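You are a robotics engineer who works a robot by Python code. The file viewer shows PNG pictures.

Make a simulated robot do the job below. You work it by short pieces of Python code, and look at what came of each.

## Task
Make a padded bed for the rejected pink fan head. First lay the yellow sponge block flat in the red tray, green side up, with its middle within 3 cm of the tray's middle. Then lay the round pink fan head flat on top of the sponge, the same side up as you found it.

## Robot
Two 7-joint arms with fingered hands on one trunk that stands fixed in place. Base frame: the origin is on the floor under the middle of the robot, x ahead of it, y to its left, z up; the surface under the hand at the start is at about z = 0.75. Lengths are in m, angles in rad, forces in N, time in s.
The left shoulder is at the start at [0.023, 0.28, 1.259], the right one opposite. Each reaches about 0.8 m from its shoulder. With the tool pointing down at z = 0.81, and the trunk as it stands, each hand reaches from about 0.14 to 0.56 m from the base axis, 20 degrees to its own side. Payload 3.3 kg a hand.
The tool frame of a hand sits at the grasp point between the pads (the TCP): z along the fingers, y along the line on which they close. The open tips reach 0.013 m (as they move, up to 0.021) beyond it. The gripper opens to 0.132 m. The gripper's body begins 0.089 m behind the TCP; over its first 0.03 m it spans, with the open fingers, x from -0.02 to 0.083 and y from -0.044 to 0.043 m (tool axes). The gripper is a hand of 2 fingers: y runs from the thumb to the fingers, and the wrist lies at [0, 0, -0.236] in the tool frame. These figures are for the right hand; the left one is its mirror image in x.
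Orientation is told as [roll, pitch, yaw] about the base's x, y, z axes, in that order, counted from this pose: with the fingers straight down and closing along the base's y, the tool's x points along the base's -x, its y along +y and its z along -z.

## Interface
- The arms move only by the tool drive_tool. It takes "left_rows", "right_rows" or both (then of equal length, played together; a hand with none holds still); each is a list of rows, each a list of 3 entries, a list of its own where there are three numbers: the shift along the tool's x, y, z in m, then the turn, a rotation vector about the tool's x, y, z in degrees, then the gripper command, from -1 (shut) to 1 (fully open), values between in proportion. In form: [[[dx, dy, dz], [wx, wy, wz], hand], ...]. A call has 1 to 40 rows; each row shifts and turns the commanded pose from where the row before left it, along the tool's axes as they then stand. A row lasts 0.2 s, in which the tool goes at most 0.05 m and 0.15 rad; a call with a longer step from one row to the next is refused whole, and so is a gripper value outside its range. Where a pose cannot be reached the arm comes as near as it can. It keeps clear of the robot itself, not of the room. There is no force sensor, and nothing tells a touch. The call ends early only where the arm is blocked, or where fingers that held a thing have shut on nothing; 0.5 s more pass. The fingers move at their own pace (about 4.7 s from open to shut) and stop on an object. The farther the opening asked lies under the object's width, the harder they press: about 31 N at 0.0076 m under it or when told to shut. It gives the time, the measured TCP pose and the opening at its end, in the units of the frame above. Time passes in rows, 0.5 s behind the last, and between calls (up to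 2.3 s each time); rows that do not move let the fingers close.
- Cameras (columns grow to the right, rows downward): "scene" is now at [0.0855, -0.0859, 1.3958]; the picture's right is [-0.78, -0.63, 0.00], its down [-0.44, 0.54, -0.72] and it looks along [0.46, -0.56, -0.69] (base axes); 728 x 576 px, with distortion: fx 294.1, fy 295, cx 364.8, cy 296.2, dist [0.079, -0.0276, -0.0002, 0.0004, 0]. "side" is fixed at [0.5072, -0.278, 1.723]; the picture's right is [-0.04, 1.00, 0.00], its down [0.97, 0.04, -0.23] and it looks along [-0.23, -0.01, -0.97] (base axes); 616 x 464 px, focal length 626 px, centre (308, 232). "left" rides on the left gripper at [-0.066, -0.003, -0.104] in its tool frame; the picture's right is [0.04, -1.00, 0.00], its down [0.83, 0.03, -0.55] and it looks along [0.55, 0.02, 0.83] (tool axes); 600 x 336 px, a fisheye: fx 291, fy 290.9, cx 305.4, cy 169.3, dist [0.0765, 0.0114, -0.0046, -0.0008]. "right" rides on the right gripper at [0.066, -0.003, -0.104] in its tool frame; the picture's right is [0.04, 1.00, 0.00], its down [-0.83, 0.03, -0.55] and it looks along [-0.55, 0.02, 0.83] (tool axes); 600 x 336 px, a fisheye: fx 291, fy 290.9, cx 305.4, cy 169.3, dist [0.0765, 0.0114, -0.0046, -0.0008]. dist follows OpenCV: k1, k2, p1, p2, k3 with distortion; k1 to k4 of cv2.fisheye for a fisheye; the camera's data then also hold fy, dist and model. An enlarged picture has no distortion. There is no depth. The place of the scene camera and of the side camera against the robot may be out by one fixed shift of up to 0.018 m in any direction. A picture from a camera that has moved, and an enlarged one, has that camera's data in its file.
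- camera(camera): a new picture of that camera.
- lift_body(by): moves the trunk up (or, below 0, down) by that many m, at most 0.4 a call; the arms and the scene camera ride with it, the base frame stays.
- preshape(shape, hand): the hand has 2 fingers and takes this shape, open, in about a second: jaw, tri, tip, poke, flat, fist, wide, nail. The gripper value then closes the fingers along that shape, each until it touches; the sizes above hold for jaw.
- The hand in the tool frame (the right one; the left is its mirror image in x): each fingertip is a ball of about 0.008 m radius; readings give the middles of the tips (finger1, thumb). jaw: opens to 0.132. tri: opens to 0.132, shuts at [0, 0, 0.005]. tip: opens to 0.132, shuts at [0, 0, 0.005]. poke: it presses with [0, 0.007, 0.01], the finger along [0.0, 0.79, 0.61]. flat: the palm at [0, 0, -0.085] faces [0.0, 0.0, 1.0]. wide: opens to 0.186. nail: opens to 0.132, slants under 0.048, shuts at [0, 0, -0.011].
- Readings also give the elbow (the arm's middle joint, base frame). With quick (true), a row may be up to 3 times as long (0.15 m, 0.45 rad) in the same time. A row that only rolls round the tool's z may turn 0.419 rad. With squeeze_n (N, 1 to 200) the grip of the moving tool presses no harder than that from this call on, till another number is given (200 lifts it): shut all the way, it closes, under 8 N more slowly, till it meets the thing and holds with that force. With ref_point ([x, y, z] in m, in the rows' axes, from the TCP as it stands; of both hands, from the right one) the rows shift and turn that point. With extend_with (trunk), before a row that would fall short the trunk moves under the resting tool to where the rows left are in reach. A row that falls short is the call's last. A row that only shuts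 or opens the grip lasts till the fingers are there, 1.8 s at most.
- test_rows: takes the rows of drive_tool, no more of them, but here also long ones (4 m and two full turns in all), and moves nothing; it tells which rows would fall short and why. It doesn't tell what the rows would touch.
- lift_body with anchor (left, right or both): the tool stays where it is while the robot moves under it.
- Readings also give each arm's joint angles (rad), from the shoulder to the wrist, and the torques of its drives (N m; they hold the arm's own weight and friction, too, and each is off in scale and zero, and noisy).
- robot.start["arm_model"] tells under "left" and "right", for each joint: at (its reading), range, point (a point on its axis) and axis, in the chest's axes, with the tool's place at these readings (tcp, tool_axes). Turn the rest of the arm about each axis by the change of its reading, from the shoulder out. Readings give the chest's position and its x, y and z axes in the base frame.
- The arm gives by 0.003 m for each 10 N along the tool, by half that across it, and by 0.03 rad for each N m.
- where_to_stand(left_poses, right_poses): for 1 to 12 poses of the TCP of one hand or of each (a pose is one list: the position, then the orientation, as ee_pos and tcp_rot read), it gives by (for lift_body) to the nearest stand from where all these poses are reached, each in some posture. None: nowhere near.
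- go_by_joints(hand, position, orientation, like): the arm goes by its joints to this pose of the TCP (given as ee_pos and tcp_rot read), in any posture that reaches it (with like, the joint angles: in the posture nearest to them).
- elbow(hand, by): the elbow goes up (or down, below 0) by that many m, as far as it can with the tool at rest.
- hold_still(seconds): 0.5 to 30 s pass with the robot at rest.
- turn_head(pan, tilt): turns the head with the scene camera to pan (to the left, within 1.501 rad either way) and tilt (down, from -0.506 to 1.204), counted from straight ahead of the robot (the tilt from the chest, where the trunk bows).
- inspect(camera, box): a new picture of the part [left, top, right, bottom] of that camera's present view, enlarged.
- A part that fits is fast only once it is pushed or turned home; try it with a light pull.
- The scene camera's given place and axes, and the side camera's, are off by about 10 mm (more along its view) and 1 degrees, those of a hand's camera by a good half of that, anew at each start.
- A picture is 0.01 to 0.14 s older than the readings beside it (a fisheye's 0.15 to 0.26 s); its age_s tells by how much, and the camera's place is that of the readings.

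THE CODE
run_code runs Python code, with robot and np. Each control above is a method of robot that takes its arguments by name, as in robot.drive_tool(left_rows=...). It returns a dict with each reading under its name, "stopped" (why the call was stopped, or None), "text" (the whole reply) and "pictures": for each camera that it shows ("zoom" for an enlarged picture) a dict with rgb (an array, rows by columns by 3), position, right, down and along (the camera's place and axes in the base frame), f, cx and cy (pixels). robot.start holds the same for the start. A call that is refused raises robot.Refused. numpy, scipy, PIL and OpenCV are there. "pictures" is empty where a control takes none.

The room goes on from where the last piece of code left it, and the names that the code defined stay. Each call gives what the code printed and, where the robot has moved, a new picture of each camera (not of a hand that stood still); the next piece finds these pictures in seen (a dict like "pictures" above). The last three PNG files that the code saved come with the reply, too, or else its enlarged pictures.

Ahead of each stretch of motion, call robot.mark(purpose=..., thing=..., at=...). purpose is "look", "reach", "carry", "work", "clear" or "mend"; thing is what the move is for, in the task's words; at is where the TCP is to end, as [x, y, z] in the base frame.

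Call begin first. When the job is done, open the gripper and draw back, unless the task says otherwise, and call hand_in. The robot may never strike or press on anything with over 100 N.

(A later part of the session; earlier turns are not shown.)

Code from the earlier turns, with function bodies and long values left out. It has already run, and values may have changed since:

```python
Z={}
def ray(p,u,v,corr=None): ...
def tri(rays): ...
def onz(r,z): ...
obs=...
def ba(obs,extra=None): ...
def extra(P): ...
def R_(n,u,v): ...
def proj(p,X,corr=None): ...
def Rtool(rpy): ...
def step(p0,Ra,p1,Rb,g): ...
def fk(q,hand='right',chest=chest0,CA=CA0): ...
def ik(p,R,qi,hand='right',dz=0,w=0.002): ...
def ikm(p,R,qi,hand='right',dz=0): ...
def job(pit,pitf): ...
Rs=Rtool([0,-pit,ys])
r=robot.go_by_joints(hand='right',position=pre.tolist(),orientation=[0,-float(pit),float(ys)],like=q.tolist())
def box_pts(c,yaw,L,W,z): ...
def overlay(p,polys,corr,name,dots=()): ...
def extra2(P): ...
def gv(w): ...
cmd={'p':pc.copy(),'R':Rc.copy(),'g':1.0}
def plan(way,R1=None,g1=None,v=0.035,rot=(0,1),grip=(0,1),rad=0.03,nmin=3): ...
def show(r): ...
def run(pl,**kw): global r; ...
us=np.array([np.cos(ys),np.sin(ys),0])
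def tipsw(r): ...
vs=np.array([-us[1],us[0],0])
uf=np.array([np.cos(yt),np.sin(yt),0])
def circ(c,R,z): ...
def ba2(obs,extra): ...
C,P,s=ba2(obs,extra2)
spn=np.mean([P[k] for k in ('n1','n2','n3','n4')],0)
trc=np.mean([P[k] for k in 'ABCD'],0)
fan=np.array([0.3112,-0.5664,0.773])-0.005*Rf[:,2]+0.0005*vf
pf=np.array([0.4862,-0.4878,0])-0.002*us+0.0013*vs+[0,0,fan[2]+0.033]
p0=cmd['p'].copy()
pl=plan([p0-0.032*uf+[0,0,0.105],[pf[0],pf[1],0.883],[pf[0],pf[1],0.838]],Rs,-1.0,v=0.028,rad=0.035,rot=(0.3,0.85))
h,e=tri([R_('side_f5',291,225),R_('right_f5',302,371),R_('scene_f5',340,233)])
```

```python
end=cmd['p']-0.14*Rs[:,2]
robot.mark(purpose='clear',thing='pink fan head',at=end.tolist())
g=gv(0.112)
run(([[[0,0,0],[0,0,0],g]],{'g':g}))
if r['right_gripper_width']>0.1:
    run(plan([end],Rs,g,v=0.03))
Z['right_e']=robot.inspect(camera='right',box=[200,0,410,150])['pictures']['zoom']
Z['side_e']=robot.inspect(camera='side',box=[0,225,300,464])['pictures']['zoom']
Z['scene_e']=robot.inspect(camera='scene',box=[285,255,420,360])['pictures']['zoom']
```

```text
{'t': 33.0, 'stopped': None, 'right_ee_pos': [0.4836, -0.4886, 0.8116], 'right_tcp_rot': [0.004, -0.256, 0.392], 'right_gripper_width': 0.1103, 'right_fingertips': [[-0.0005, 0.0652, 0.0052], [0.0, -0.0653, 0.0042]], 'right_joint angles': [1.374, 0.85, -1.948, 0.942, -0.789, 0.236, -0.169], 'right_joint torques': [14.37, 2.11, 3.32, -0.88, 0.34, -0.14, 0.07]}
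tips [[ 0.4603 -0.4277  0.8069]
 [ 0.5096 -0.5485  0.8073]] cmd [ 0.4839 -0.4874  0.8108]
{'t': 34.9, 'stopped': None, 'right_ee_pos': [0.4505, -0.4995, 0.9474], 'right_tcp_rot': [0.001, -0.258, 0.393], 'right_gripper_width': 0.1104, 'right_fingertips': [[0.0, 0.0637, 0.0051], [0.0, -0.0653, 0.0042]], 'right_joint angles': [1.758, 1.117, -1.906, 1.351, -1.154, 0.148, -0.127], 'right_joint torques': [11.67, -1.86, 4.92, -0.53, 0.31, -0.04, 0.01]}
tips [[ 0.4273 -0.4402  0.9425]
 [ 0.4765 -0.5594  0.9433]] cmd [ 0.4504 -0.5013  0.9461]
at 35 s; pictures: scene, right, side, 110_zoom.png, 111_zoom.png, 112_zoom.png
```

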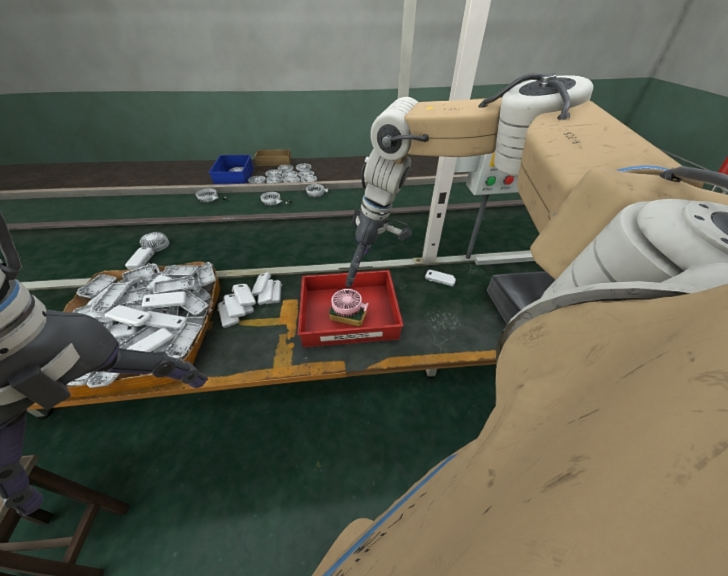

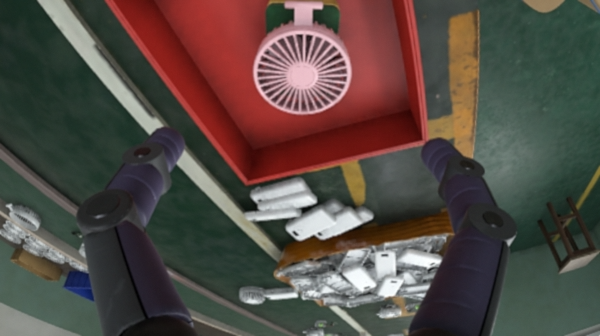

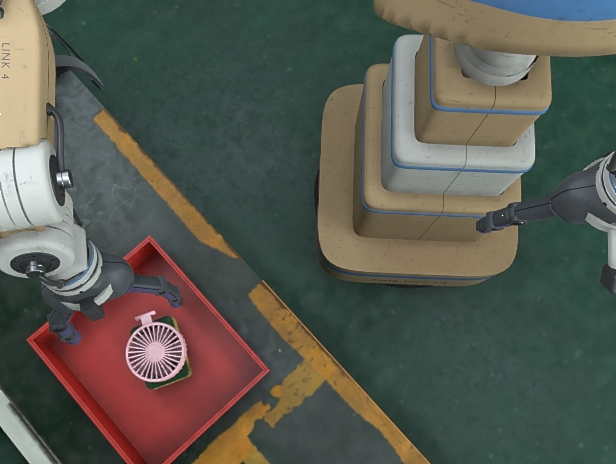

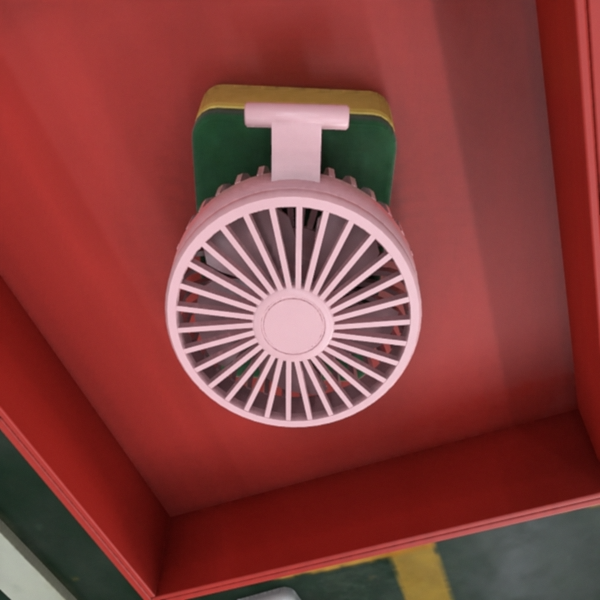

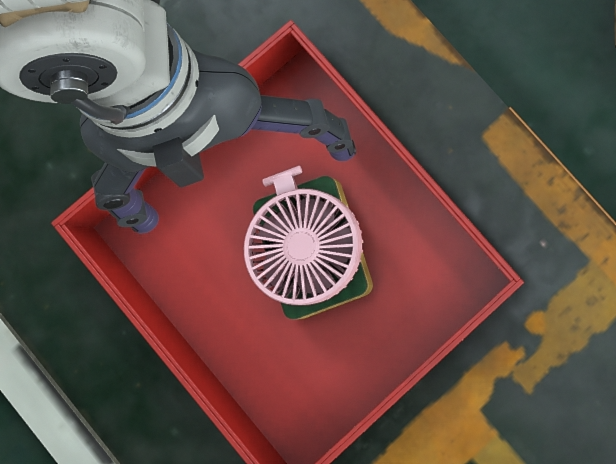

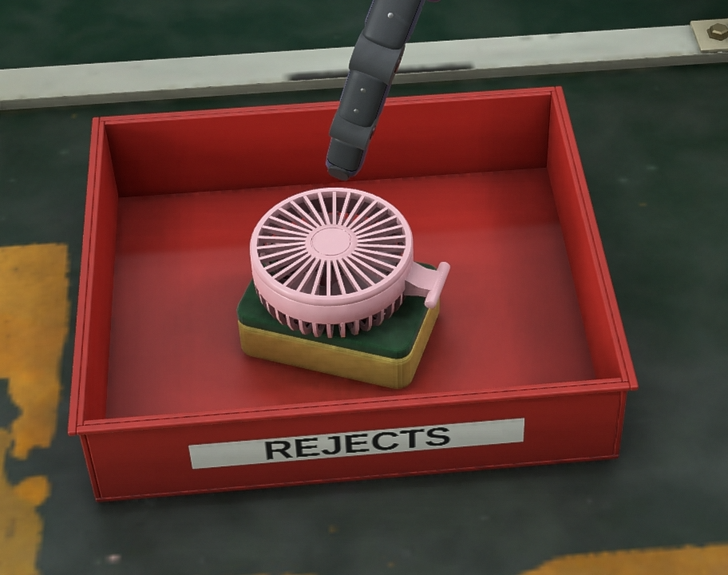

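```python
h,e=tri([R_('side_e',300,246),R_('right_e',294,326),R_('scene_e',331,241)]);print('hub',h,e,'to sponge',np.linalg.norm((h-spn)[:2]))
t1,_=tri([R_('side_e',301,170),R_('right_e',349,118),R_('scene_e',431,303)]);t2,_=tri([R_('side_e',264,183),R_('right_e',245,115),R_('scene_e',445,266)])
print('T below hub now',h[2]-t1[2],h[2]-t2[2],'at start',P['hub'][2]-P['T1'][2],P['hub'][2]-P['T2'][2])
se=np.mean([onz(R_('side_e',*q),0.78) for q in ((255,205),(332,179),(366,291),(289,317))],0);print('sponge to tray middle',np.linalg.norm((se-trc)[:2]))
```

```text
hub [ 0.4871 -0.4863  0.8173] [0.0003, 0.0001, 0.0003] to sponge 0.0012090243564578333
T below hub now 0.01637085357706869 0.01785863200068849 at start 0.01510660396419139 0.0157809501285473
sponge to tray middle 0.01214447058911506
at 35 s; pictures: none, as the robot has not moved
```

Request:
hand_in()

```text
Handed in.
```

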